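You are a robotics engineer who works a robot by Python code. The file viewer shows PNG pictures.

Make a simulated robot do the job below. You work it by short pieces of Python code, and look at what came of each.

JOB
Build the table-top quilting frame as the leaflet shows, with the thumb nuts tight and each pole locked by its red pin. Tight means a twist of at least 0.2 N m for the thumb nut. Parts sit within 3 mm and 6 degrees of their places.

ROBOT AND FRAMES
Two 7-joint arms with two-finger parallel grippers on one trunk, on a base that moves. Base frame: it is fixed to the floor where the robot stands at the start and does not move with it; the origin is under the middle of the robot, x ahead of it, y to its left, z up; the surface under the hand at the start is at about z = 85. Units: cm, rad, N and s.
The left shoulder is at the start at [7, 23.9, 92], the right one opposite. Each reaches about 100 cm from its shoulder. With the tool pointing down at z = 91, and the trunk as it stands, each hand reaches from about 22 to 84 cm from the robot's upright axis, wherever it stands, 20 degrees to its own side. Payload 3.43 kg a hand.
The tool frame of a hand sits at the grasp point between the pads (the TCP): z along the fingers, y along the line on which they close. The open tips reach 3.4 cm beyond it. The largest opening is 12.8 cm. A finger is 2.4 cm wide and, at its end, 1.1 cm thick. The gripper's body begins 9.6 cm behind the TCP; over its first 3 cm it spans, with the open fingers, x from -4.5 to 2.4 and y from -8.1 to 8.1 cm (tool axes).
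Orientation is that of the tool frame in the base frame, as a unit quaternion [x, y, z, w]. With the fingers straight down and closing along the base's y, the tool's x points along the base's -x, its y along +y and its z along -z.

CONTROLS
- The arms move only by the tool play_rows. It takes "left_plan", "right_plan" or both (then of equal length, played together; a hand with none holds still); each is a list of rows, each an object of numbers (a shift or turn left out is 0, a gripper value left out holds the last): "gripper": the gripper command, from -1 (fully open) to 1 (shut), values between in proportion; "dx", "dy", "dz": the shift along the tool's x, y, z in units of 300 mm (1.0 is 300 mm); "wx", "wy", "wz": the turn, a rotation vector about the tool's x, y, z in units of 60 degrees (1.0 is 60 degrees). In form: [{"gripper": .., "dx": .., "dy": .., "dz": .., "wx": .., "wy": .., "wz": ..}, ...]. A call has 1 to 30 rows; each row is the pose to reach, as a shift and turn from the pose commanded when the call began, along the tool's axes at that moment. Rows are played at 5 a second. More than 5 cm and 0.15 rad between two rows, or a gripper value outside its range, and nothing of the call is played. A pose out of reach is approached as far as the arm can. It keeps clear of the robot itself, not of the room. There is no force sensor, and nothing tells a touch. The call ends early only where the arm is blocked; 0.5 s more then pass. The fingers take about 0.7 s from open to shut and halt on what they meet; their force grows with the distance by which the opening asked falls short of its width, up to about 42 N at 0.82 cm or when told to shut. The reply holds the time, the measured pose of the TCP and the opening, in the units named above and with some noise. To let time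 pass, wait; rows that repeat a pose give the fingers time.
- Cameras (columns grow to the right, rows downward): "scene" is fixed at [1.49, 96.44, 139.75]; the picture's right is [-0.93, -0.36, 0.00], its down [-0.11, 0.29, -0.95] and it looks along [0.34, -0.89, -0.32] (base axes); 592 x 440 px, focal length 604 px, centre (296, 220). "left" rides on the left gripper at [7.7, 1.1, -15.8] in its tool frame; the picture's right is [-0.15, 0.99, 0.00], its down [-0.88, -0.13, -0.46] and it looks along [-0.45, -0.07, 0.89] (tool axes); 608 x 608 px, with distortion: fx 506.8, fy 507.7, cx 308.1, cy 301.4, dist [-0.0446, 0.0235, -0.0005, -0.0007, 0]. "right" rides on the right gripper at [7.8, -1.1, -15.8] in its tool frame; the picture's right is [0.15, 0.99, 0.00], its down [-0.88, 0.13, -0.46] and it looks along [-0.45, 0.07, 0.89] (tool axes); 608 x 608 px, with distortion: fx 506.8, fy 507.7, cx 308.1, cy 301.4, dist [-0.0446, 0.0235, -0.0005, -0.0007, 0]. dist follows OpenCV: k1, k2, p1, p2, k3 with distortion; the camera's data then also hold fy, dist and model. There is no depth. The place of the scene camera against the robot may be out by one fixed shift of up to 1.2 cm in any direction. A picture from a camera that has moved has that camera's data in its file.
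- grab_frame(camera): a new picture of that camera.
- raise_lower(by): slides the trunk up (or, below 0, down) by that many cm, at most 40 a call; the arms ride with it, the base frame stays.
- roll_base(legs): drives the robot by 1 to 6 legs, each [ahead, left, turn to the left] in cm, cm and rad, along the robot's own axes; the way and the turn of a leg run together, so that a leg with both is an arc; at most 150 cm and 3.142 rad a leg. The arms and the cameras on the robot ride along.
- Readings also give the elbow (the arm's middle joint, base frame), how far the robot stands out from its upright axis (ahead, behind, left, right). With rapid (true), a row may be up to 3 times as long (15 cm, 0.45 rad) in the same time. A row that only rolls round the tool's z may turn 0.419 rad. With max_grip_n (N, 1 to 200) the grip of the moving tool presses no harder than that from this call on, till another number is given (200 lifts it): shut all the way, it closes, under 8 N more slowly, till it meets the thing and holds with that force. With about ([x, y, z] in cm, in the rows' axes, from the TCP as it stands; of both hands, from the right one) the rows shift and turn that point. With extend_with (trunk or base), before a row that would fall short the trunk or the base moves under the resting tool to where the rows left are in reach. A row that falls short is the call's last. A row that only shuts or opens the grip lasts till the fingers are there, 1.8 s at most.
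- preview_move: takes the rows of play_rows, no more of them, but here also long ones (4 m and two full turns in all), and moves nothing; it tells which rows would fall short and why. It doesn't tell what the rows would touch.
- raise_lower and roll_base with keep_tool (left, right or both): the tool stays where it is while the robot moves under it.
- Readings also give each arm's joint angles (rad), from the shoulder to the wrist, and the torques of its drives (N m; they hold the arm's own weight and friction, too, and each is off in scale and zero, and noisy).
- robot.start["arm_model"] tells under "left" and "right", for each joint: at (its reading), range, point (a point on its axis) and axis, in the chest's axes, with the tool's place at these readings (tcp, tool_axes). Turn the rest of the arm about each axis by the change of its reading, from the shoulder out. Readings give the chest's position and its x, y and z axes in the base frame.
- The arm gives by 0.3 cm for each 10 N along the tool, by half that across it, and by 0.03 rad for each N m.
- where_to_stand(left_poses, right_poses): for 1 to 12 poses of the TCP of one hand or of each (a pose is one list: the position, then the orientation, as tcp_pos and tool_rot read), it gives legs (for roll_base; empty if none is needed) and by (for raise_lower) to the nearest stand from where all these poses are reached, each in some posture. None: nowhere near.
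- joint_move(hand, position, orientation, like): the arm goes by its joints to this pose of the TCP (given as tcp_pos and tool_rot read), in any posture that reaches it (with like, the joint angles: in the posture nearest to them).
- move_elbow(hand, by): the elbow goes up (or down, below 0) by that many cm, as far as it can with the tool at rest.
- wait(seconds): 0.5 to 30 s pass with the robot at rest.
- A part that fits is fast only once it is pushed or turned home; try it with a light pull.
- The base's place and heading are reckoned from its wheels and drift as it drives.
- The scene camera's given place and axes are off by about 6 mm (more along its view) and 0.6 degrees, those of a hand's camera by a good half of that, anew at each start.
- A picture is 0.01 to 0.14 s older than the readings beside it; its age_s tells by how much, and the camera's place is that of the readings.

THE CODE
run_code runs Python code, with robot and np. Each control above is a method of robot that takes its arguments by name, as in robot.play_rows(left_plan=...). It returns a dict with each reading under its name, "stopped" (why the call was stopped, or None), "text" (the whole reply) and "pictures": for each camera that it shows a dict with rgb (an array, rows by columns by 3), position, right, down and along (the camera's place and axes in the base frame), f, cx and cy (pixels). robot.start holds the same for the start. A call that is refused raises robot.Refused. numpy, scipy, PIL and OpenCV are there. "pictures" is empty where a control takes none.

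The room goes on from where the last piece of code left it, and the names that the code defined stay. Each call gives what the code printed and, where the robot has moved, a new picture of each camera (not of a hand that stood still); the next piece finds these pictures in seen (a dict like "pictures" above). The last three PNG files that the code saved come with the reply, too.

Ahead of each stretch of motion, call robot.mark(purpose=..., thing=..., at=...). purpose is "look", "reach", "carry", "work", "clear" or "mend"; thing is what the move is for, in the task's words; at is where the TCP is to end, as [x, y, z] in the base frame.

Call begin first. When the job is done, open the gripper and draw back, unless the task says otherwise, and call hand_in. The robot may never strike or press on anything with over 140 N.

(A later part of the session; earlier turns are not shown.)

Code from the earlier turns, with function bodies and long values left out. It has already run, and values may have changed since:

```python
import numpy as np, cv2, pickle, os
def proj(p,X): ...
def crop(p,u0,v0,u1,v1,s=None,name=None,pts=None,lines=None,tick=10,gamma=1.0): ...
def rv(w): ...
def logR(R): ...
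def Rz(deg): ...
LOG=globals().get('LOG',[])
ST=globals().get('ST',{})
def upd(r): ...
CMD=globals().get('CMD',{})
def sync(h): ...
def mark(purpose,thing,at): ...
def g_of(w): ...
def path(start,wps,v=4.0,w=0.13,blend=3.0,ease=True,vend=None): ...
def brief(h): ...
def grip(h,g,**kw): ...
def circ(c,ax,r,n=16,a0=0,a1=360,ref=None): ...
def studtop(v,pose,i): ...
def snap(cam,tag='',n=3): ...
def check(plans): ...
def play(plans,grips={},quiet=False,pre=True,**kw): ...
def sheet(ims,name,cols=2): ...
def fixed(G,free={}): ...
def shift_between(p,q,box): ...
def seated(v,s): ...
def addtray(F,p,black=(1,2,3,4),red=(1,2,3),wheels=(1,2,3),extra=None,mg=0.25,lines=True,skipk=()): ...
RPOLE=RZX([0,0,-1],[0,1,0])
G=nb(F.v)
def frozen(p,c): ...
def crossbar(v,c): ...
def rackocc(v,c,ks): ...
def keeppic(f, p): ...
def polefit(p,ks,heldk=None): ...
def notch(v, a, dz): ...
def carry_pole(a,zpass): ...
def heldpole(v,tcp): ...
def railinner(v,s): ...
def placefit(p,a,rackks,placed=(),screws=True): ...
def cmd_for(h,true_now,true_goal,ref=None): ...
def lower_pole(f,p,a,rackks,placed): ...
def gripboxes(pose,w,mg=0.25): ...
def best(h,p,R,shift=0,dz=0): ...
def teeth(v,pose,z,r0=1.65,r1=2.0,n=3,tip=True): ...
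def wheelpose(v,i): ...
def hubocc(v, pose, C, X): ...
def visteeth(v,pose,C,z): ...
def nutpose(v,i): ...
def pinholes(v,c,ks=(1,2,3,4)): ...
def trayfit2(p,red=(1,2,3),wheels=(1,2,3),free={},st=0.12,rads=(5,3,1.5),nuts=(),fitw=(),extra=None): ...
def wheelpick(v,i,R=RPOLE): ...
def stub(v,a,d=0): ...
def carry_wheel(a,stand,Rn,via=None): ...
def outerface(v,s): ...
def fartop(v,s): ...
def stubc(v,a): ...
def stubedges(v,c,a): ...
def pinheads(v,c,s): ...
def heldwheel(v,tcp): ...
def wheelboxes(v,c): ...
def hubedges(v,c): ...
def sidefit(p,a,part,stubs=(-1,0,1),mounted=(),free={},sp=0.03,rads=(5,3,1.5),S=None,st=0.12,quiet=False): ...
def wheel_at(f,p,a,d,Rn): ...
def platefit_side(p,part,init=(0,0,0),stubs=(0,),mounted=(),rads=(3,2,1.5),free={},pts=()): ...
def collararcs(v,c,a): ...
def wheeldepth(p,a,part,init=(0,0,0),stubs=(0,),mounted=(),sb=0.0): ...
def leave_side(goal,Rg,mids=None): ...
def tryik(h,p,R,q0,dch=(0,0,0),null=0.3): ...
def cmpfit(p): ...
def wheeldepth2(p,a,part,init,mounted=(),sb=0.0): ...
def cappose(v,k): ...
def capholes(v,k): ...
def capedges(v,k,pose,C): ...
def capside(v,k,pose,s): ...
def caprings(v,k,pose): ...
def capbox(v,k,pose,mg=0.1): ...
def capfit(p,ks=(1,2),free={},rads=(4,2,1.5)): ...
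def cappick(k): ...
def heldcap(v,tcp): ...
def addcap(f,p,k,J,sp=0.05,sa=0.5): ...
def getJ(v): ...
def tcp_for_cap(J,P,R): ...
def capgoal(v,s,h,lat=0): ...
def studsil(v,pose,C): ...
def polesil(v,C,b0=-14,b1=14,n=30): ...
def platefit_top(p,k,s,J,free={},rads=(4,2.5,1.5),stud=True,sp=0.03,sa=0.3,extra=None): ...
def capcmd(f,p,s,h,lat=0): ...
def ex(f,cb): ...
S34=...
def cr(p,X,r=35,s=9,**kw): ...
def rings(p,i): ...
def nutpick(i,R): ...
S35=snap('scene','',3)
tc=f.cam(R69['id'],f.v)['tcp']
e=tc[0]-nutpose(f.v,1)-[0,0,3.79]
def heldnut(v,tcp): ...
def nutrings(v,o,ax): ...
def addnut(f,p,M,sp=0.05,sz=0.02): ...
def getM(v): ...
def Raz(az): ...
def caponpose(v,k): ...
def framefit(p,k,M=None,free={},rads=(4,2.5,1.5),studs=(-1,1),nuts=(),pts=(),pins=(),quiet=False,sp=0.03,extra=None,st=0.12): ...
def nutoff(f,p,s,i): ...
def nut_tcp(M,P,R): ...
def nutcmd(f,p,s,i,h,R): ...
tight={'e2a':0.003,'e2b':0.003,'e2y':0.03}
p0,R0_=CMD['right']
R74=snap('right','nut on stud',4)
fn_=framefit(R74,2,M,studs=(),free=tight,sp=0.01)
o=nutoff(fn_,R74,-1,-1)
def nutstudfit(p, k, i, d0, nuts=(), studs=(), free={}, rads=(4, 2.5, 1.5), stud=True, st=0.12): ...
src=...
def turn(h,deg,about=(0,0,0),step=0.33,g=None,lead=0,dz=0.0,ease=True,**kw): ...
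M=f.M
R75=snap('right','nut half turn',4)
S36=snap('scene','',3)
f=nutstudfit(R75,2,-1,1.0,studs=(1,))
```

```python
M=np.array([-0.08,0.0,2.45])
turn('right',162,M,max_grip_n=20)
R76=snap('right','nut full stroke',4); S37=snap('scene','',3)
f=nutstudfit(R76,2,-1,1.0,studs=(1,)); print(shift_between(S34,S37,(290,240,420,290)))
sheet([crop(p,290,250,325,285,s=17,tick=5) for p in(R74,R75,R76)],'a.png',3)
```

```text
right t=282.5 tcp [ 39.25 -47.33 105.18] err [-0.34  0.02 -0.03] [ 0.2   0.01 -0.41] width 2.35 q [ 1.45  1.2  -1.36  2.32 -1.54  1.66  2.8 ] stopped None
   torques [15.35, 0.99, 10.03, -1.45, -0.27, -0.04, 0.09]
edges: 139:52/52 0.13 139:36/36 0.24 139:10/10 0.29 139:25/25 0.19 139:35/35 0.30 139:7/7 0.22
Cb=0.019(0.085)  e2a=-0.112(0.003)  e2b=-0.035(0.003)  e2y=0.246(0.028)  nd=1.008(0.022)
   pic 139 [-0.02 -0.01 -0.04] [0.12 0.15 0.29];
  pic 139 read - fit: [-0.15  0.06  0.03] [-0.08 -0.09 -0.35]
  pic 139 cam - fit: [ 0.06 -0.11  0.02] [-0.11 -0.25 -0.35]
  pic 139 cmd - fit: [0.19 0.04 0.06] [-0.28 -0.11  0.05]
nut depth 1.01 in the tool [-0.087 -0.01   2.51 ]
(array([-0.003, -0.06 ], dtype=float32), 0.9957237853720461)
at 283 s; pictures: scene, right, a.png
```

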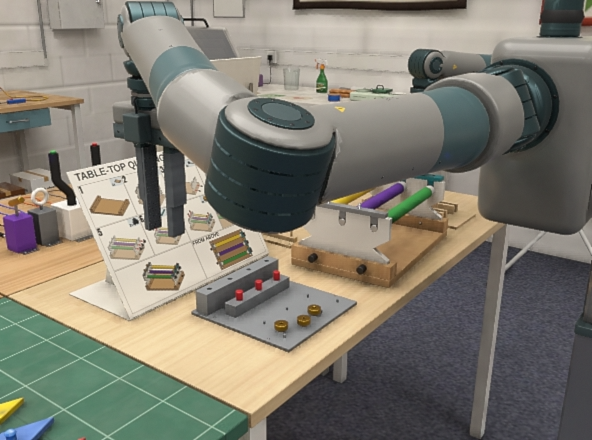

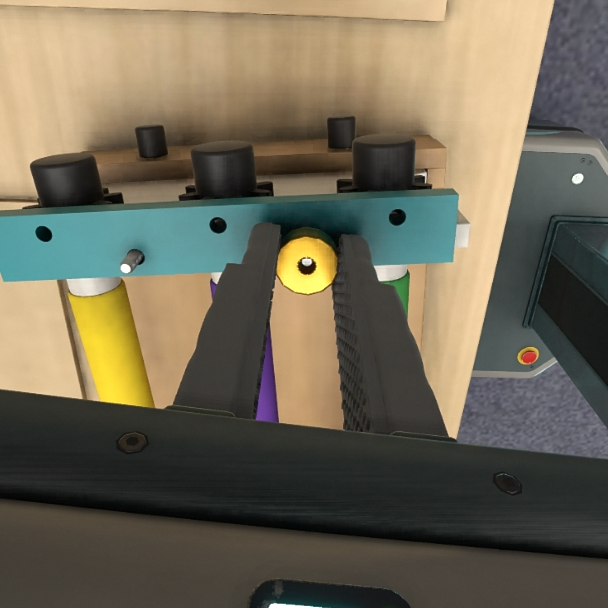

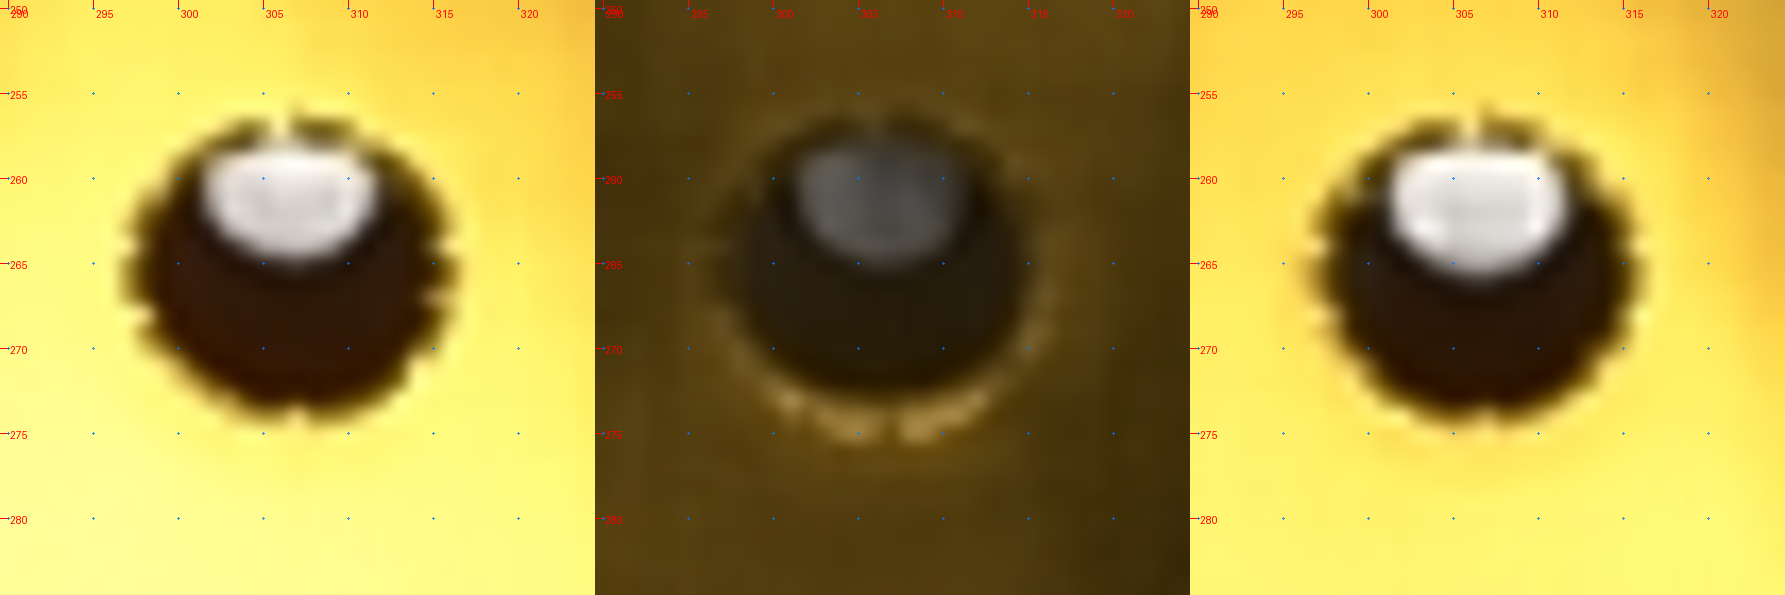

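```python
turn('right',-316,M,step=0.40,g=g_of(3.7),lead=1,dz=0.2)
Ra=snap('right','regrip',3)
grip('right',1.0,max_grip_n=20)
Rb=snap('right','regripped',3); print(ST['right_joint torques'])
turn('right',316,M,step=0.33,dz=0.08)
R77=snap('right','nut 2nd stroke',4); S38=snap('scene','',3)
f=nutstudfit(R77,2,-1,1.1,studs=(1,)); print(shift_between(S34,S38,(290,240,420,290)))
sheet([crop(p,270,220,345,305,s=8,tick=5) for p in(Ra,Rb,R77)],'a.png',3)
```

```text
right t=286.5 tcp [ 39.27 -47.12 104.91] err [-0.27  0.21 -0.1 ] [-0.02  0.1  -0.25] width 3.73 q [ 1.28  1.18 -1.17  2.32 -1.56  1.74 -2.71] stopped None
   torques [14.9, 3.11, 8.64, 0.0, 0.05, 0.08, 0.0]
right t=287.9 tcp [ 39.28 -47.27 104.98] err [-0.26  0.06 -0.03] [ 0.04  0.   -0.25] width 2.36 q [ 1.28  1.18 -1.17  2.32 -1.56  1.74 -2.71] stopped None
[13.79, 3.18, 8.52, -0.43, 0.07, -0.09, -0.01]
right t=292.1 tcp [ 39.32 -47.31 104.86] err [-0.28  0.05 -0.07] [ 0.22 -0.31 -0.41] width 2.35 q [ 1.27  1.18 -1.16  2.33 -1.57  1.74  2.8 ] stopped None
   torques [15.32, 2.71, 9.21, 0.23, 0.15, -0.17, 0.1]
edges: 143:53/53 0.12 143:36/36 0.27 143:10/10 0.51 143:24/24 0.12 143:36/36 0.44 143:8/8 0.59
Cb=0.035(0.085)  e2a=-0.111(0.003)  e2b=-0.037(0.003)  e2y=0.243(0.028)  nd=1.053(0.022)
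   pic 143 [-0.06 -0.03  0.  ] [0.19 0.22 0.15];
  pic 143 read - fit: [-0.06  0.04 -0.04] [-0.12 -0.26 -0.2 ]
  pic 143 cam - fit: [0.03 0.06 0.03] [-0.24 -0.26 -0.21]
  pic 143 cmd - fit: [ 0.21 -0.01  0.03] [-0.34  0.04  0.2 ]
nut depth 1.05 in the tool [-0.054 -0.029  2.304]
(array([-0.054,  0.054], dtype=float32), 0.997917684192808)
at 292 s; pictures: scene, a.png
```

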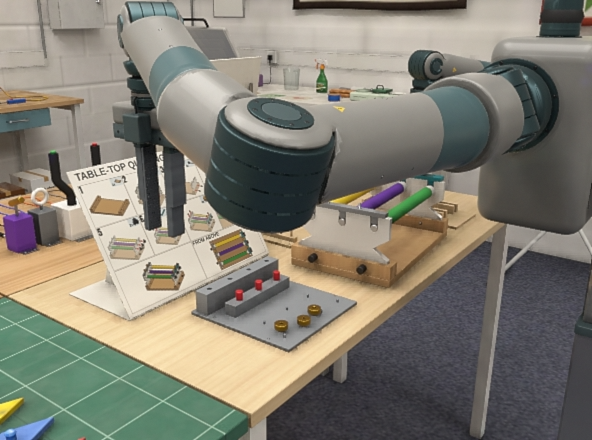

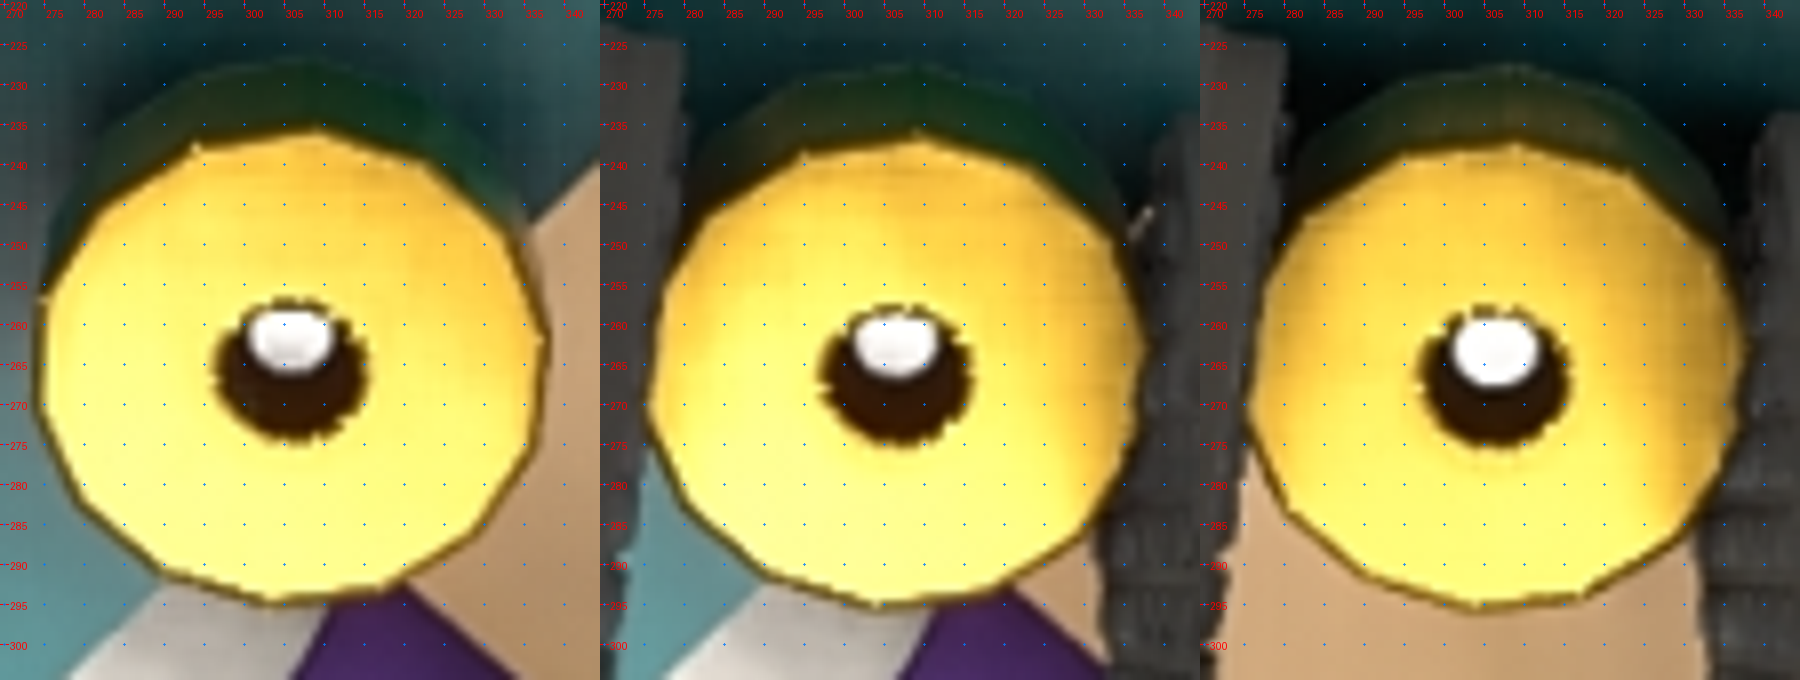

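```python
M=np.array([-0.06,0.0,2.3])
turn('right',-316,M,step=0.40,g=g_of(3.7),lead=1)
grip('right',1.0,max_grip_n=20)
ps=[snap('right','regripped',3)]; tot=632
for a in(120,100,96):
    turn('right',a,M,step=0.33,dz=0.025); tot+=a; ps.append(snap('right','turn %d'%tot,3))
    if abs(ST['right_joint torques'][6])>0.22: break
print(tot)
sheet([crop(p,270,220,345,305,s=6,tick=5) for p in ps],'a.png',4)
```

```text
right t=296.1 tcp [ 39.39 -47.22 104.94] err [-0.16  0.11  0.01] [ 0.14  0.31 -0.14] width 3.73 q [ 1.26  1.18 -1.15  2.32 -1.56  1.75 -2.71] stopped None
   torques [14.73, 3.61, 8.88, -0.02, -0.02, 0.05, -0.04]
right t=297.4 tcp [ 39.28 -47.28 104.83] err [-0.27  0.05 -0.1 ] [ 0.19  0.21 -0.14] width 2.38 q [ 1.26  1.18 -1.15  2.32 -1.56  1.75 -2.72] stopped None
right t=299.5 tcp [ 39.4  -47.24 104.89] err [-0.19 -0.   -0.01] [-0.18 -0.13 -0.07] width 2.33 q [ 1.26  1.18 -1.15  2.33 -1.57  1.75 -0.61] stopped None
   torques [13.68, 2.69, 8.52, -0.31, 0.49, -0.16, 0.07]
right t=301.5 tcp [ 39.4  -47.29 104.86] err [-0.27  0.01 -0.02] [ 0.14  0.13 -0.25] width 2.33 q [ 1.26  1.18 -1.15  2.32 -1.57  1.75  1.13] stopped None
   torques [15.71, 3.19, 10.07, -1.1, -0.54, -0.77, 0.1]
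right t=303.4 tcp [ 39.22 -47.23 104.86] err [-0.38  0.13  0.01] [ 0.29 -0.06 -0.31] width 2.33 q [ 1.28  1.18 -1.17  2.33 -1.57  1.73  2.8 ] stopped None
   torques [15.17, 4.14, 10.03, -1.16, -0.2, -0.13, -0.02]
948
at 303 s; pictures: scene, a.png
```

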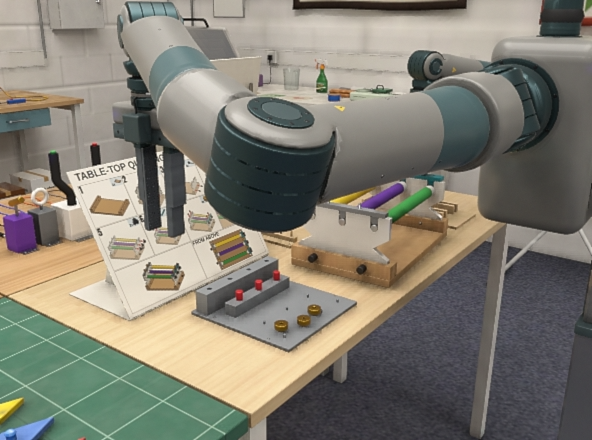

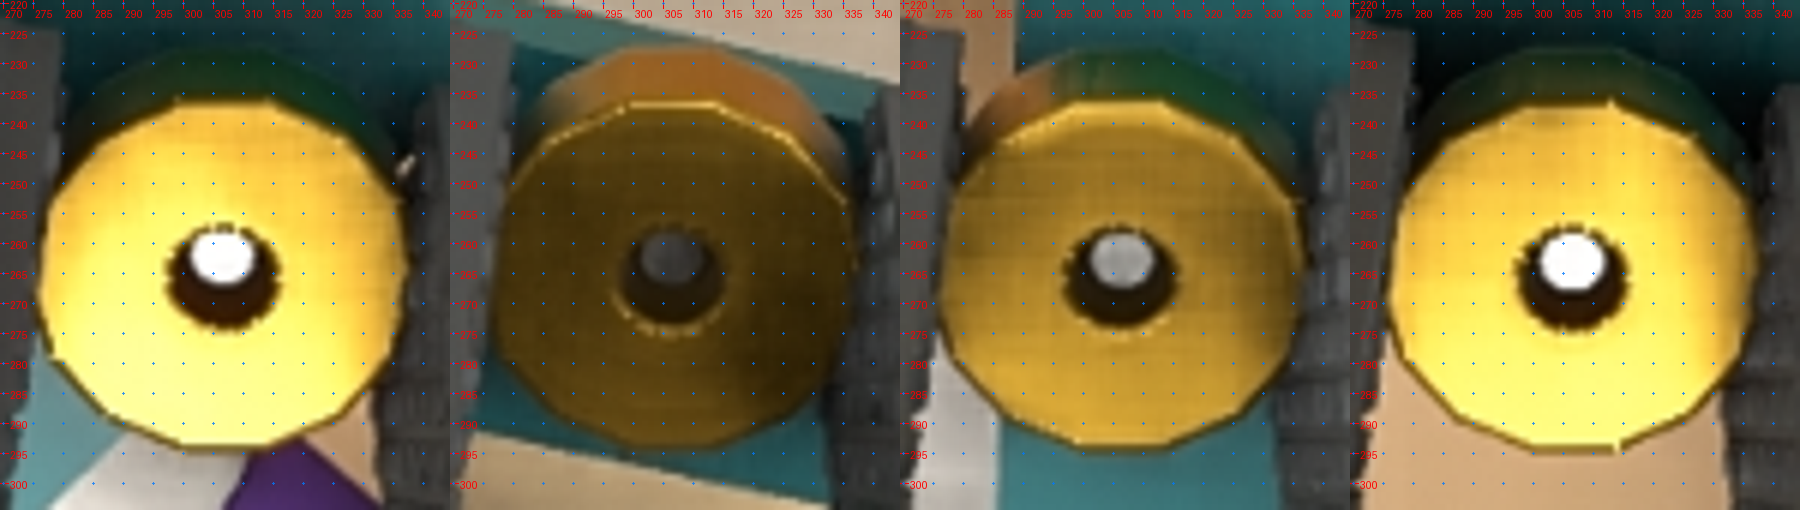

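```python
turn('right',-316,M,step=0.40,g=g_of(3.7),lead=1)
grip('right',1.0,max_grip_n=20)
ps=[snap('right','regripped',3)]
for a in(70,70,70,106):
    turn('right',a,M,step=0.33,dz=0.015); tot+=a; ps.append(snap('right','turn %d'%tot,3))
    if abs(ST['right_joint torques'][6])>0.2: break
print(tot); S39=snap('scene','',3); print(shift_between(S34,S39,(290,240,420,290)))
sheet([crop(p,270,220,345,305,s=6,tick=5) for p in ps],'a.png',4)
```

```text
right t=307.4 tcp [ 39.25 -47.26 104.9 ] err [-0.3   0.07  0.05] [ 0.09  0.16 -0.14] width 3.73 q [ 1.28  1.18 -1.17  2.32 -1.56  1.74 -2.72] stopped None
   torques [15.34, 4.2, 9.04, -0.76, 0.16, -0.11, 0.01]
right t=308.8 tcp [ 39.28 -47.17 104.78] err [-0.27  0.16 -0.07] [ 0.19  0.21 -0.25] width 2.37 q [ 1.28  1.18 -1.17  2.32 -1.56  1.74 -2.72] stopped None
right t=310.5 tcp [ 39.35 -47.19 104.69] err [-0.2   0.07 -0.15] [ 0.04  0.   -0.14] width 2.37 q [ 1.26  1.18 -1.16  2.32 -1.58  1.74 -1.49] stopped None
   torques [13.86, 3.46, 8.86, -0.3, 0.27, -0.41, 0.03]
right t=312.1 tcp [ 39.26 -47.15 104.69] err [-0.36  0.09 -0.13] [-0.13  0.16 -0.44] width 2.33 q [ 1.26  1.17 -1.16  2.33 -1.58  1.74 -0.26] stopped None
   torques [15.55, 2.38, 9.72, -1.39, -0.56, -0.52, 0.13]
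right t=313.6 tcp [ 39.2  -47.22 104.79] err [-0.46  0.06 -0.02] [ 0.1   0.25 -0.35] width 2.33 q [ 1.3   1.18 -1.2   2.32 -1.56  1.73  0.96] stopped None
   torques [16.25, 2.19, 10.91, -1.67, -0.84, -0.61, 0.11]
right t=315.5 tcp [ 39.31 -47.3  104.66] err [-0.29  0.06 -0.13] [ 0.2   0.01 -0.31] width 2.33 q [ 1.28  1.18 -1.18  2.32 -1.56  1.73  2.8 ] stopped None
   torques [16.17, 3.52, 9.39, -1.08, -0.08, -0.03, 0.1]
1264
(array([-0.009, -0.111], dtype=float32), 0.9915786889930097)
at 315 s; pictures: scene, a.png
```

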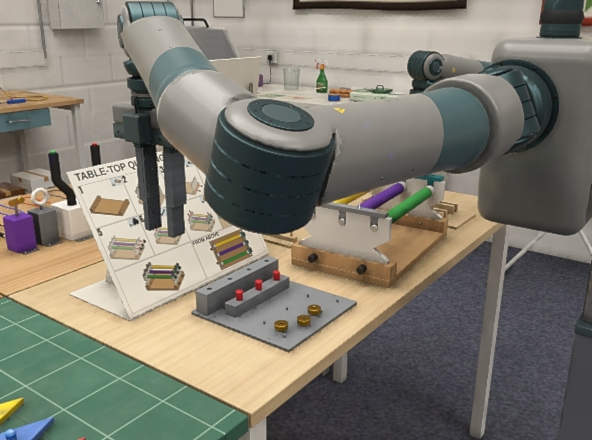

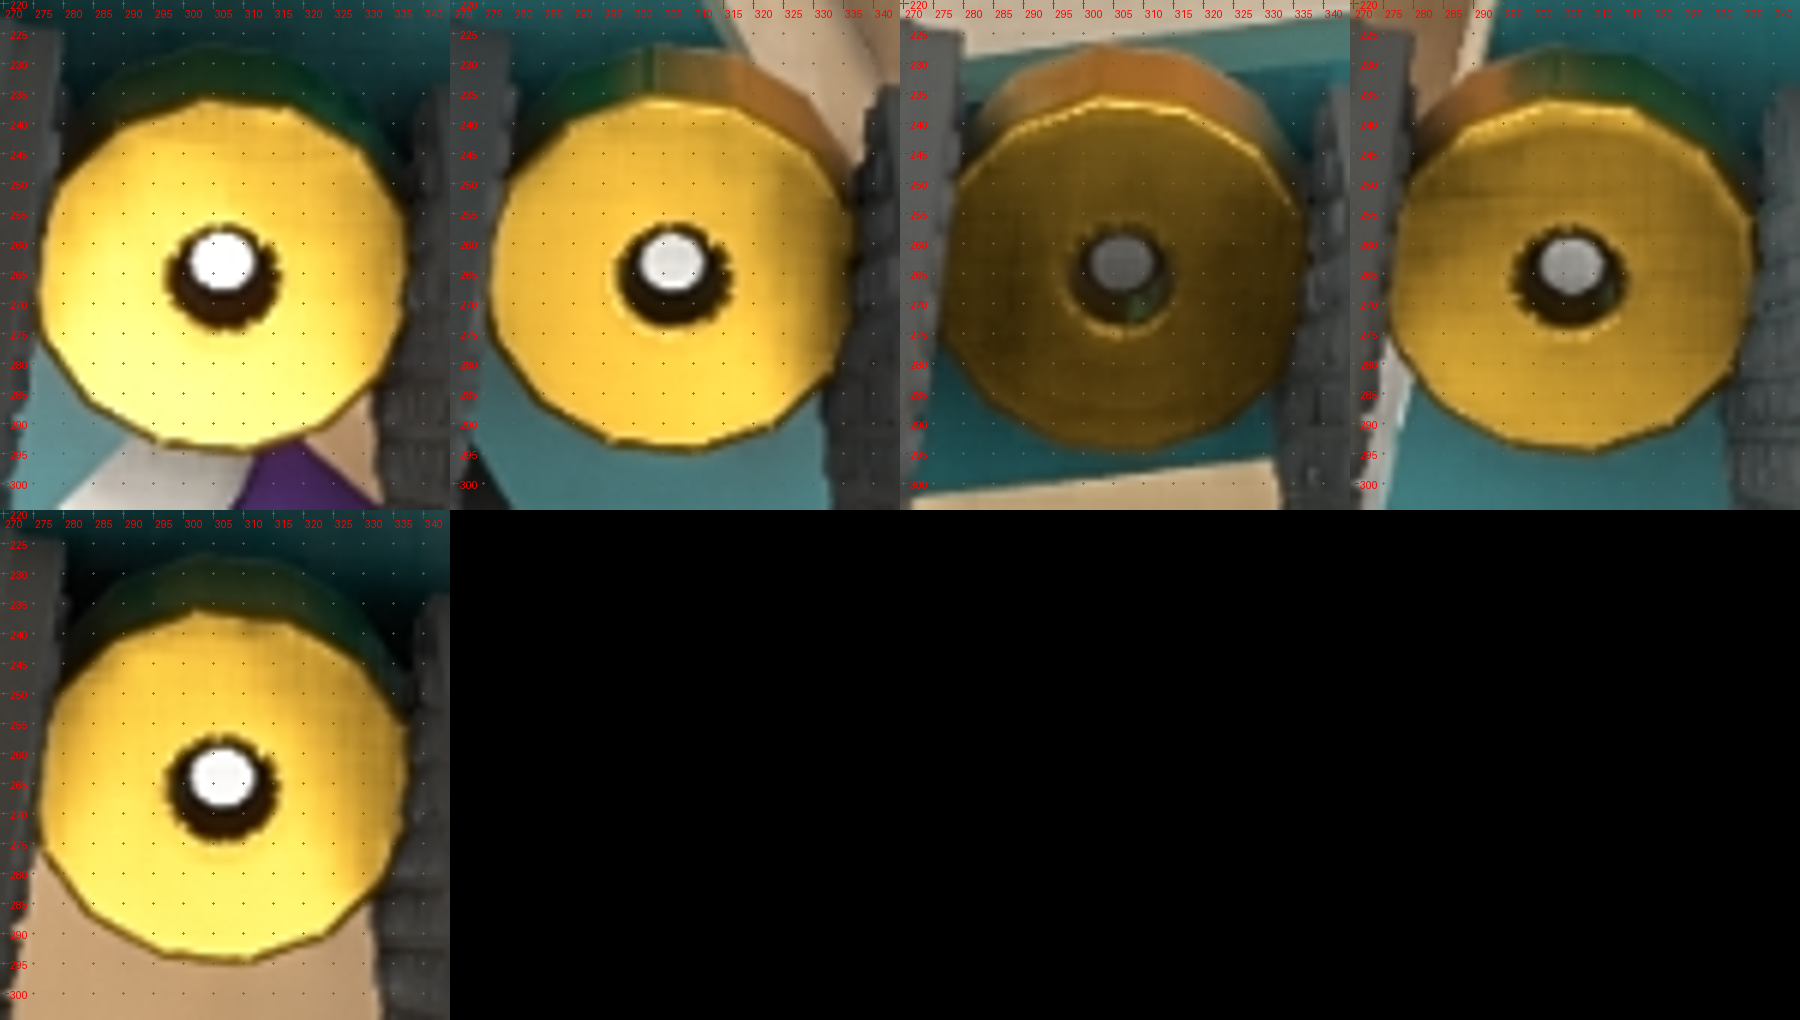

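```python
fr={'nh':0.4,'nr':0.1,'nhr':0.05,'n1u':0.1,'n1v':0.1,'n2u':0.2,'n2v':0.2,'n3u':0.2,'n3v':0.2,'n4u':0.2,'n4v':0.2}
f=fixed(G,fr)
for k,ns,wh in[(91,(2,3,4),(2,3)),(96,(2,3,4),(2,3)),(104,(4,),(3,)),(105,(3,4),(3,)),(76,(1,2),(1,2,3))]:
    p=LOG[k]; f.pic(p,st=0.12,sr=0.003); addtray(f,p,(),(1,2,3),wh); f.edges(p,pinholes,sig=0.6,along=0.5)
    for i in ns: f.edges(p,lambda v,c,i=i:nutrings(v,nutpose(v,i)+[0,0,v['nh']],[0,0,1]),sig=0.8,along=0.5)
f.solve(rads=(4,2.5,1.5))
p=LOG[26]; u,v=proj(p,nutpose(G,1)+[0,0,0.8]).astype(int)
crop(p,u-30,v-25,u+30,v+25,s=18,tick=5,gamma=0.6).save('a.png')
print(proj(p,np.array([nutpose(G,1)+[0,0,z] for z in(0,1,1.5)])))
```

```text
edges: 91:106/106 0.11 91:0/0 0.00 91:34/34 0.20 91:34/34 0.31 91:44/44 0.09 91:31/31 0.16 91:40/40 0.12 91:40/40 0.18 96:65/65 0.27 96:10/10 0.13 96:34/34 0.28 96:34/34 0.32 96:12/12 0.09 96:36/36 0.24 96:40/40 0.20 96:40/40 0.34 104:90/90 0.24 104:34/34 0.28 104:34/34 0.15 104:13/13 0.40 104:24/24 0.08 104:40/40 0.23 105:68/68 0.28 105:0/0 0.00 105:34/34 0.35 105:0/0 0.00 105:12/12 0.06 105:40/40 0.20 105:40/40 0.32 76:109/109 0.11 76:34/34 0.21 76:34/34 0.14 76:0/0 0.00 76:36/36 0.06 76:40/40 0.13 76:40/40 0.19
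nr=1.227(0.002)  nh=1.454(0.018)  nhr=0.366(0.003)  n1u=33.567(0.014)  n1v=3.363(0.016)  n2u=33.783(0.008)  n2v=8.115(0.009)  n3u=32.967(0.006)  n3v=12.716(0.007)  n4u=35.046(0.006)  n4v=16.748(0.007)
   pic 91 [ 0.09 -0.03 -0.01] [0.03 0.11 0.08];   pic 96 [ 0.06 -0.02 -0.01] [ 0.12  0.1  -0.05];   pic 104 [0.07 0.01 0.  ] [ 0.09  0.2  -0.01];   pic 105 [ 0.01 -0.11  0.06] [ 0.05 -0.01 -0.01];   pic 76 [ 0.08  0.04 -0.04] [-0.07 -0.   -0.06];
[[ 64.28  178.625]
 [ 63.543 190.713]
 [ 63.173 196.84 ]]
at 315 s; pictures: a.png
```

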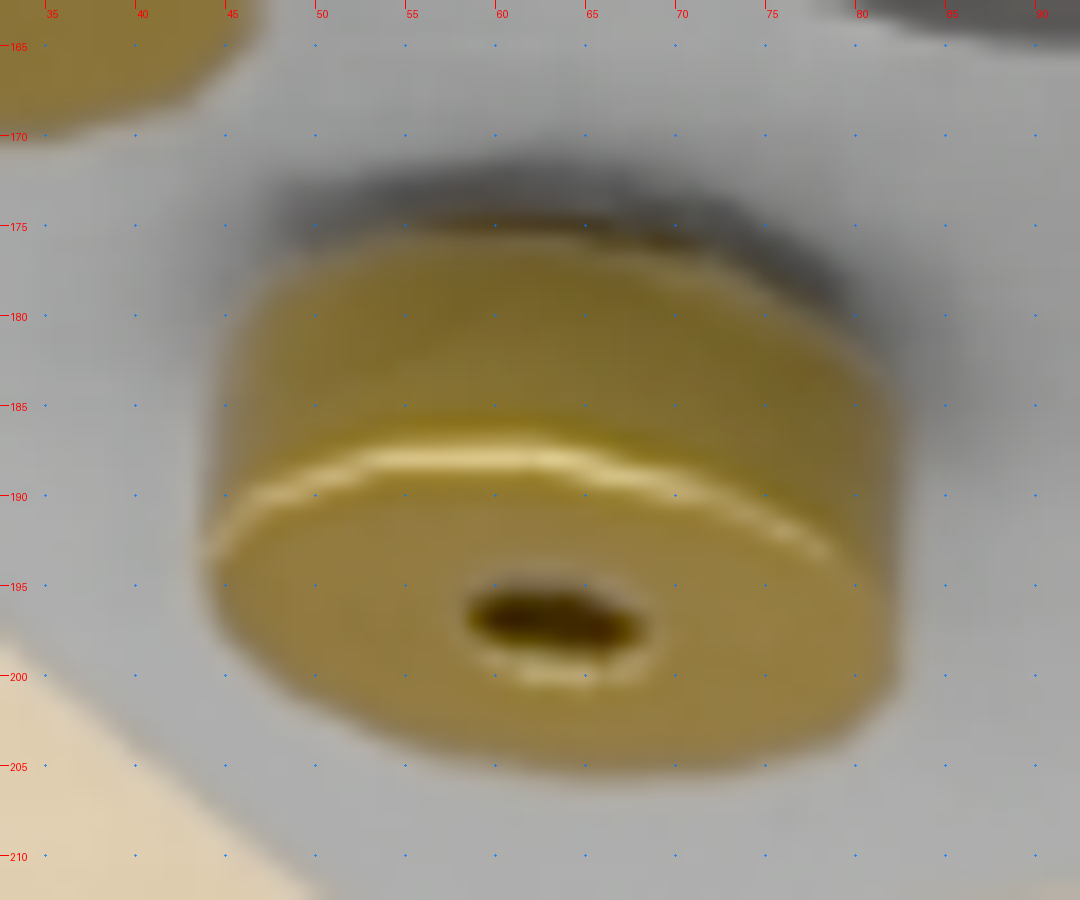

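```python
G['nh']=1.43
turn('right',-316,M,step=0.40,g=g_of(3.7),lead=1)
grip('right',1.0,max_grip_n=20)
ps=[snap('right','regripped',3)]
for a in(90,60,45,45,76):
    turn('right',a,M,step=0.33); tot+=a; ps.append(snap('right','turn %d'%tot,3))
    if abs(ST['right_joint torques'][6])>0.22: break
print(tot); S39=snap('scene','',3); print(shift_between(S34,S39,(290,240,420,290)))
sheet([crop(p,270,220,345,305,s=6,tick=5) for p in ps],'a.png',4)
```

```text
right t=319.5 tcp [ 39.29 -47.35 104.65] err [-0.26 -0.02 -0.14] [ 0.24  0.11 -0.01] width 3.75 q [ 1.26  1.18 -1.16  2.32 -1.57  1.74 -2.72] stopped None
   torques [14.46, 3.46, 8.88, -0.04, 0.02, -0.01, 0.05]
right t=321.0 tcp [ 39.23 -47.24 104.75] err [-0.33  0.1  -0.04] [ 0.14  0.05 -0.01] width 2.34 q [ 1.26  1.18 -1.16  2.33 -1.57  1.74 -2.72] stopped None
right t=322.8 tcp [ 39.35 -47.17 104.71] err [-0.22  0.08 -0.08] [-0.15  0.18 -0.21] width 2.34 q [ 1.26  1.17 -1.15  2.32 -1.57  1.75 -1.14] stopped None
   torques [15.39, 3.03, 10.35, -1.19, -0.46, -0.51, 0.1]
right t=324.2 tcp [ 39.35 -47.16 104.77] err [-0.27  0.08 -0.02] [ 0.21  0.16 -0.09] width 2.33 q [ 1.27  1.18 -1.17  2.32 -1.56  1.74 -0.1 ] stopped None
   torques [15.62, 3.07, 10.41, -1.18, -0.45, -0.56, 0.14]
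right t=325.6 tcp [ 39.39 -47.19 104.76] err [-0.26  0.08 -0.03] [-0.15  0.18  0.02] width 2.33 q [ 1.26  1.18 -1.15  2.32 -1.57  1.75  0.69] stopped None
   torques [15.81, 4.17, 9.89, -0.29, -0.34, -0.13, 0.27]
1459
(array([-0.046, -0.162], dtype=float32), 0.9823886997422236)
at 326 s; pictures: scene, right, a.png
```

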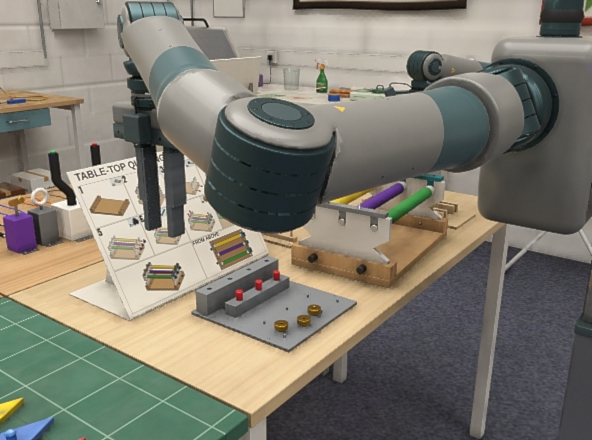

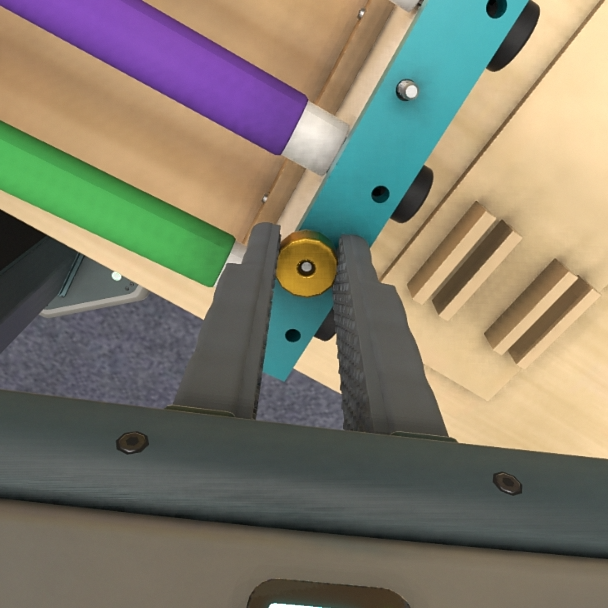

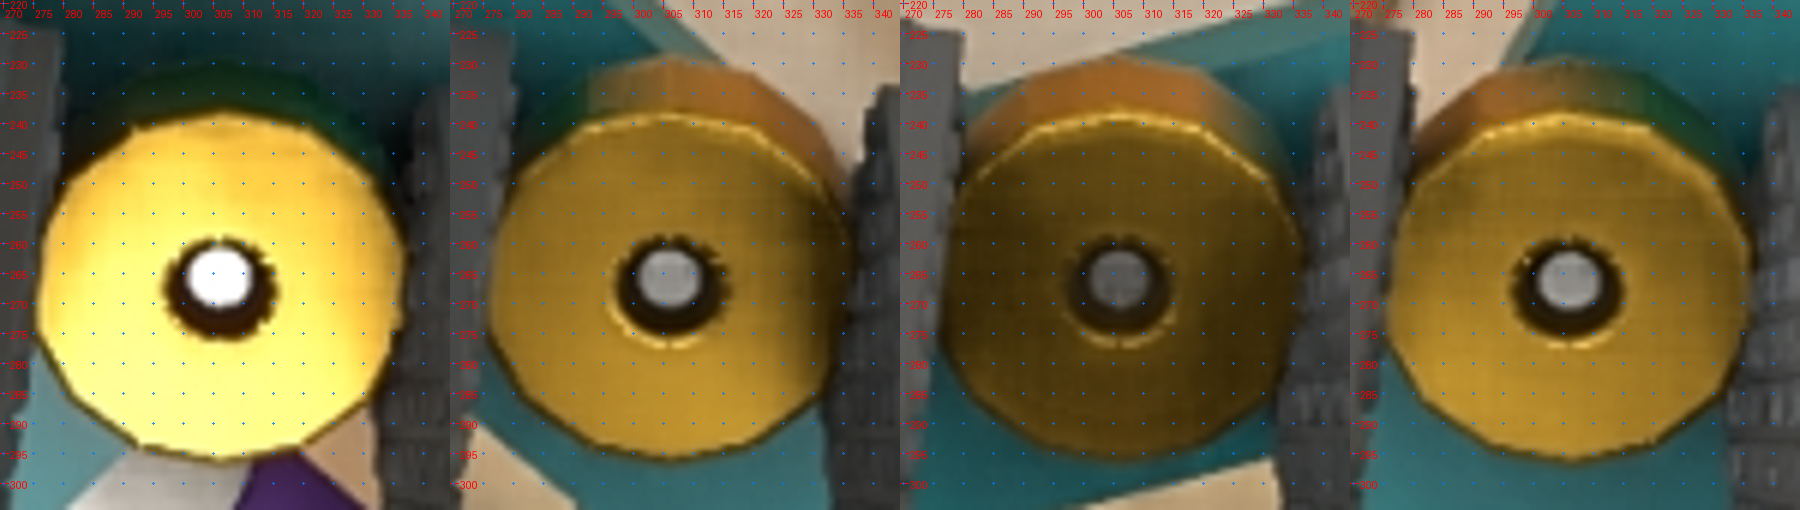

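```python
ps=ps[-1:]
for a in(15,15):
    turn('right',a,M,step=0.14,ease=False); tot+=a; ps.append(snap('right','turn %d'%tot,3))
    if abs(ST['right_joint torques'][6])>0.47: break
print(tot); S39=snap('scene','',3); print(shift_between(S34,S39,(290,240,420,290)))
sheet([crop(p,270,220,345,305,s=8,tick=5) for p in ps],'a.png',3)
```

```text
right t=326.7 tcp [ 39.46 -47.35 104.76] err [-0.2  -0.06 -0.03] [-0.07 -0.02 -0.01] width 2.33 q [ 1.25  1.18 -1.14  2.32 -1.57  1.75  0.95] stopped None
   torques [15.1, 4.3, 9.69, -0.81, -0.06, -0.21, 0.27]
right t=327.6 tcp [ 39.46 -47.35 104.76] err [-0.2  -0.05 -0.03] [0.14 0.13 0.23] width 2.33 q [ 1.29  1.18 -1.19  2.32 -1.57  1.73  1.21] stopped None
   torques [15.06, 3.12, 10.14, 0.3, 0.34, -0.19, 0.32]
1489
(array([-0.094, -0.038], dtype=float32), 0.9945540996634664)
at 328 s; pictures: scene, right, a.png
```

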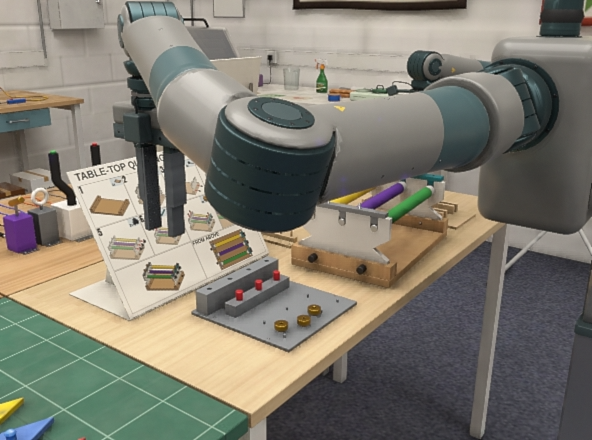

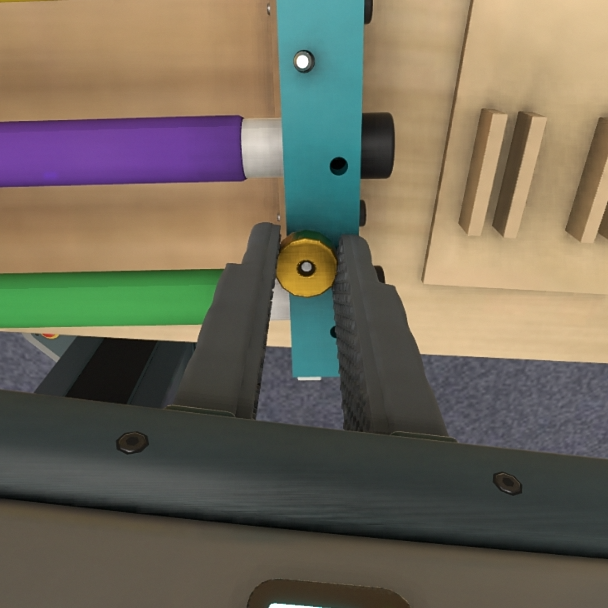

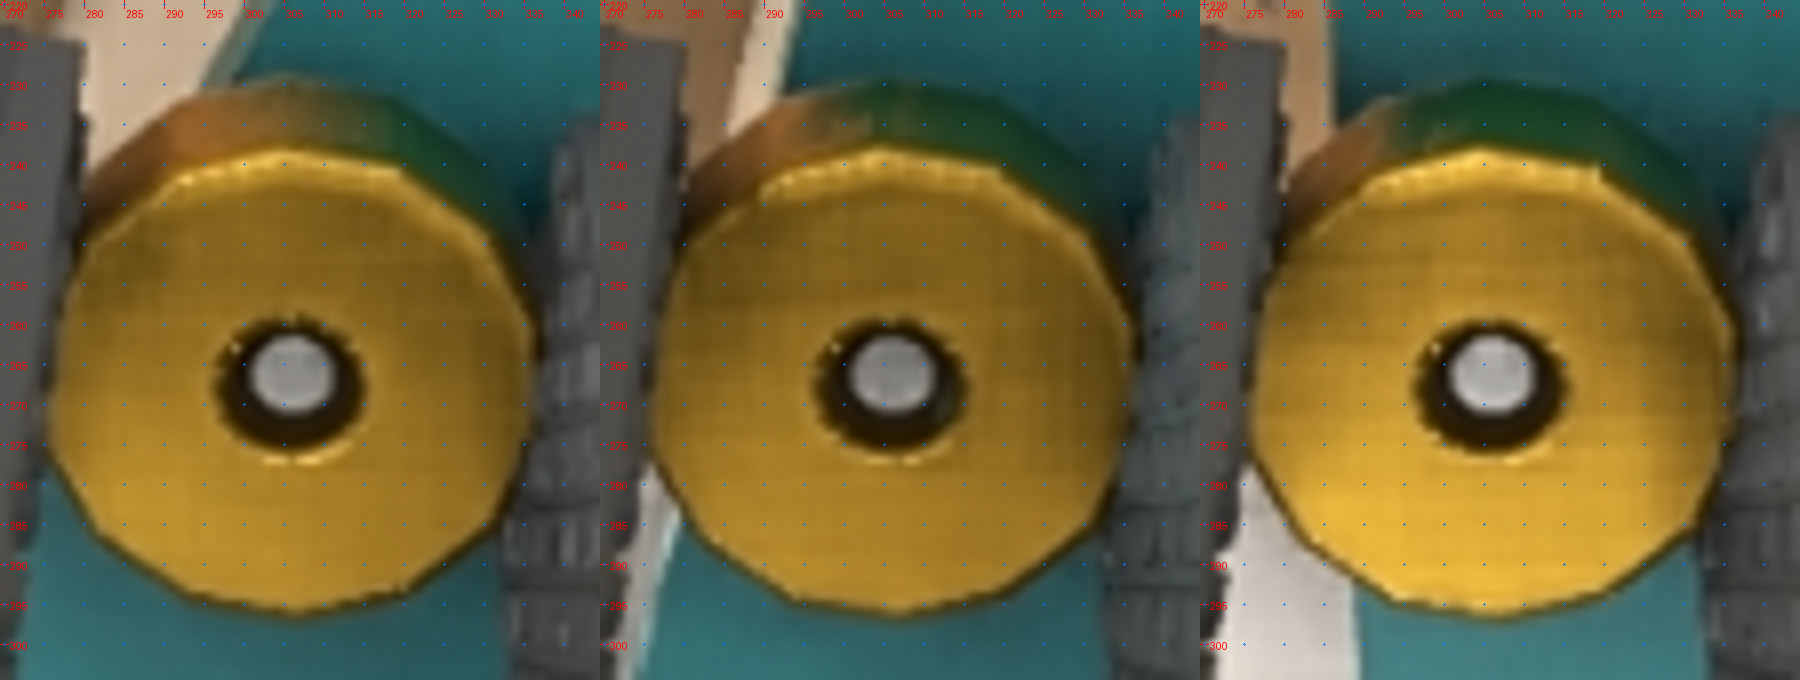

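```python
ps=ps[-1:]
for a in(35,25,25):
    turn('right',a,M,step=0.2,ease=False); tot+=a; ps.append(snap('right','turn %d'%tot,3))
    if abs(ST['right_joint torques'][6])>0.44: break
print(tot); S39=snap('scene','',3); print(shift_between(S34,S39,(290,240,420,290)))
sheet([crop(p,270,220,345,305,s=6,tick=5) for p in ps],'a.png',4)
```

```text
right t=328.9 tcp [ 39.47 -47.39 104.75] err [-0.18 -0.06 -0.04] [0.2  0.2  0.37] width 2.35 q [ 1.28  1.18 -1.17  2.32 -1.57  1.74  1.81] stopped None
   torques [15.78, 3.11, 9.41, -0.2, 0.19, -0.23, 0.37]
right t=330.5 tcp [ 39.45 -47.4  104.76] err [-0.18 -0.04 -0.03] [0.03 0.26 0.18] width 2.42 q [ 1.27  1.18 -1.16  2.32 -1.57  1.74  2.26] stopped None
   torques [15.39, 3.67, 10.09, -0.91, -0.29, -0.62, 0.17]
right t=331.8 tcp [ 39.23 -47.22 104.77] err [-0.37  0.13 -0.02] [ 0.11  0.09 -0.08] width 2.45 q [ 1.25  1.18 -1.15  2.32 -1.57  1.74  2.69] stopped None
   torques [14.68, 3.51, 8.74, -0.18, -0.14, -0.15, 0.1]
1574
(array([-0.052, -0.057], dtype=float32), 0.9934447252413877)
at 332 s; pictures: scene, right, a.png
```

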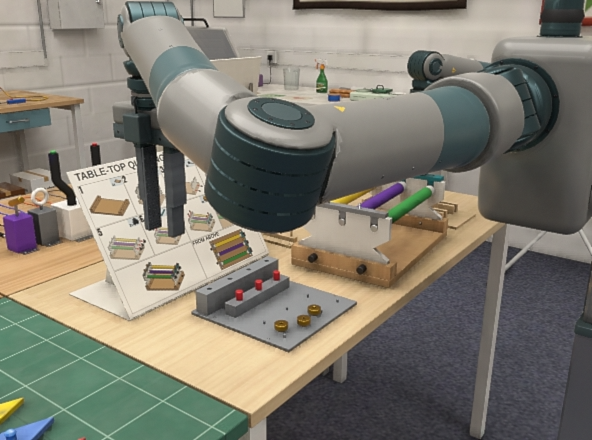

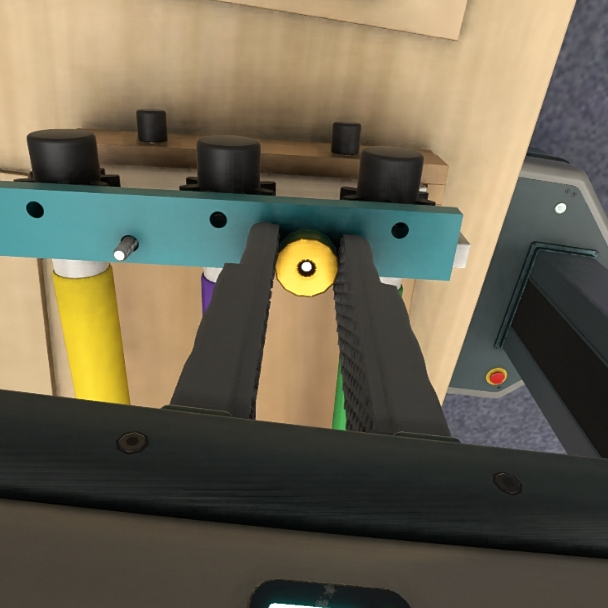

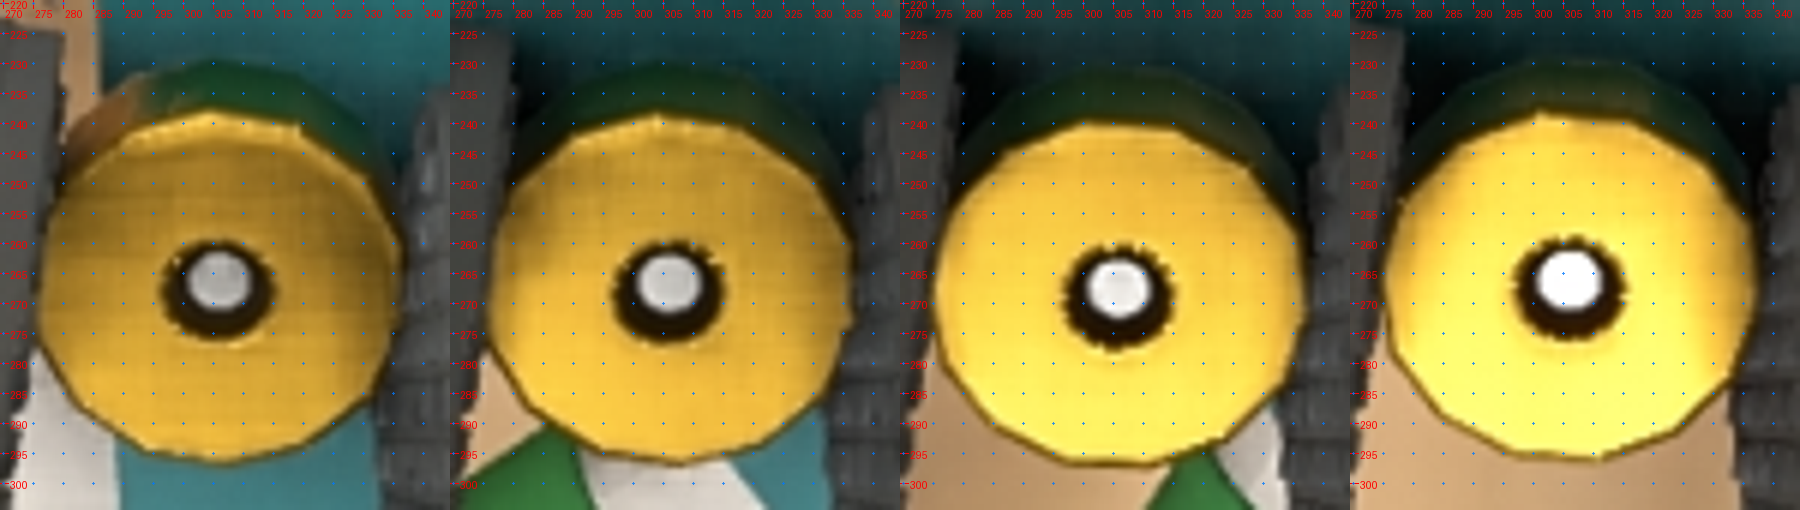

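```python
def azof(R): return np.degrees(np.arctan2(R[1,0],R[0,0]))
def pathaz(h,wps,v=4.2,w=0.3,blend=2.5,ease=True):
    # wps: (position, azimuth), the azimuth unwrapped; the tool keeps its present lean
    p0,R0_=CMD[h]; a0=wps[0][1]; L=Rz(-a0)@R0_; out=[]
    for (pa,aa),(pb,ab) in zip(wps[:-1],wps[1:]):
        n=max(1,int(np.ceil(abs(ab-aa)/100)))
        for k in range(1,n+1): out.append((np.asarray(pa)+(np.asarray(pb)-pa)*k/n,Rz(aa+(ab-aa)*k/n)@L))
    return path(CMD[h],out,v,w,blend,ease)
p0,R0_=CMD['right']; a0=azof(R0_); print(a0, R0_[:,2])
for k in('n2u','n2v','n3u','n3v','n4u','n4v'): G[k]=f.v[k] if k in f.v else G[k]
T,R=nutpick(2,RPOLE); T=T-[0.12,0.1,0.08]
P=pathaz('right',[(p0,a0),(p0+[0,0,3.8],a0),([38,-36,108.8],a0+45),([35,-6,108],80),(T+[0,0,8],90),(T,90)])
print(len(P),check({'right':P}))
mark('clear','thumb nut',p0+[0,0,4]); grip('right',g_of(3.8),max_grip_n=20)
Rr=snap('right','nut 1 released',3)
mark('reach','thumb nut',T)
play({'right':P})
R78=snap('right','at nut 2',4)
f=trayfit2(R78,wheels=(),free={'n2u':0.03,'n2v':0.03},nuts=(2,3)); tc=f.cam(R78['id'],f.v)['tcp']; e=tc[0]-nutpose(f.v,2)-[0,0,3.79]; print('off',e,np.degrees(logR(tc[1]@RPOLE.T)))
```

```text
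-90.23589224743097 [ 0.    -0.001 -1.   ]
18 right hand would fall short: row 16 (row 16: joint 6, 7 at its end (1 is at the shoulder); short by 2.2 cm and 3.543 rad; another posture of the arm reaches the last pose; with extend_with the robot looks for a place from which the rows are in reach)
right t=332.4 tcp [ 39.25 -47.42 104.64] err [-0.35 -0.06 -0.15] [ 0.09  0.25 -0.08] width 3.78 q [ 1.25  1.18 -1.15  2.32 -1.57  1.74  2.69] stopped None
Traceback (most recent call last):
  File "code157", line 17, in <module>
    play({'right':P})
    ~~~~^^^^^^^^^^^^^
RuntimeError: preview: right hand would fall short: row 16 (row 16: joint 6, 7 at its end (1 is at the shoulder); short by 2.2 cm and 3.543 rad; another posture of the arm reaches the last pose; with extend_with the robot looks for a place from which the rows are in reach)
at 332 s; pictures: scene, right
```

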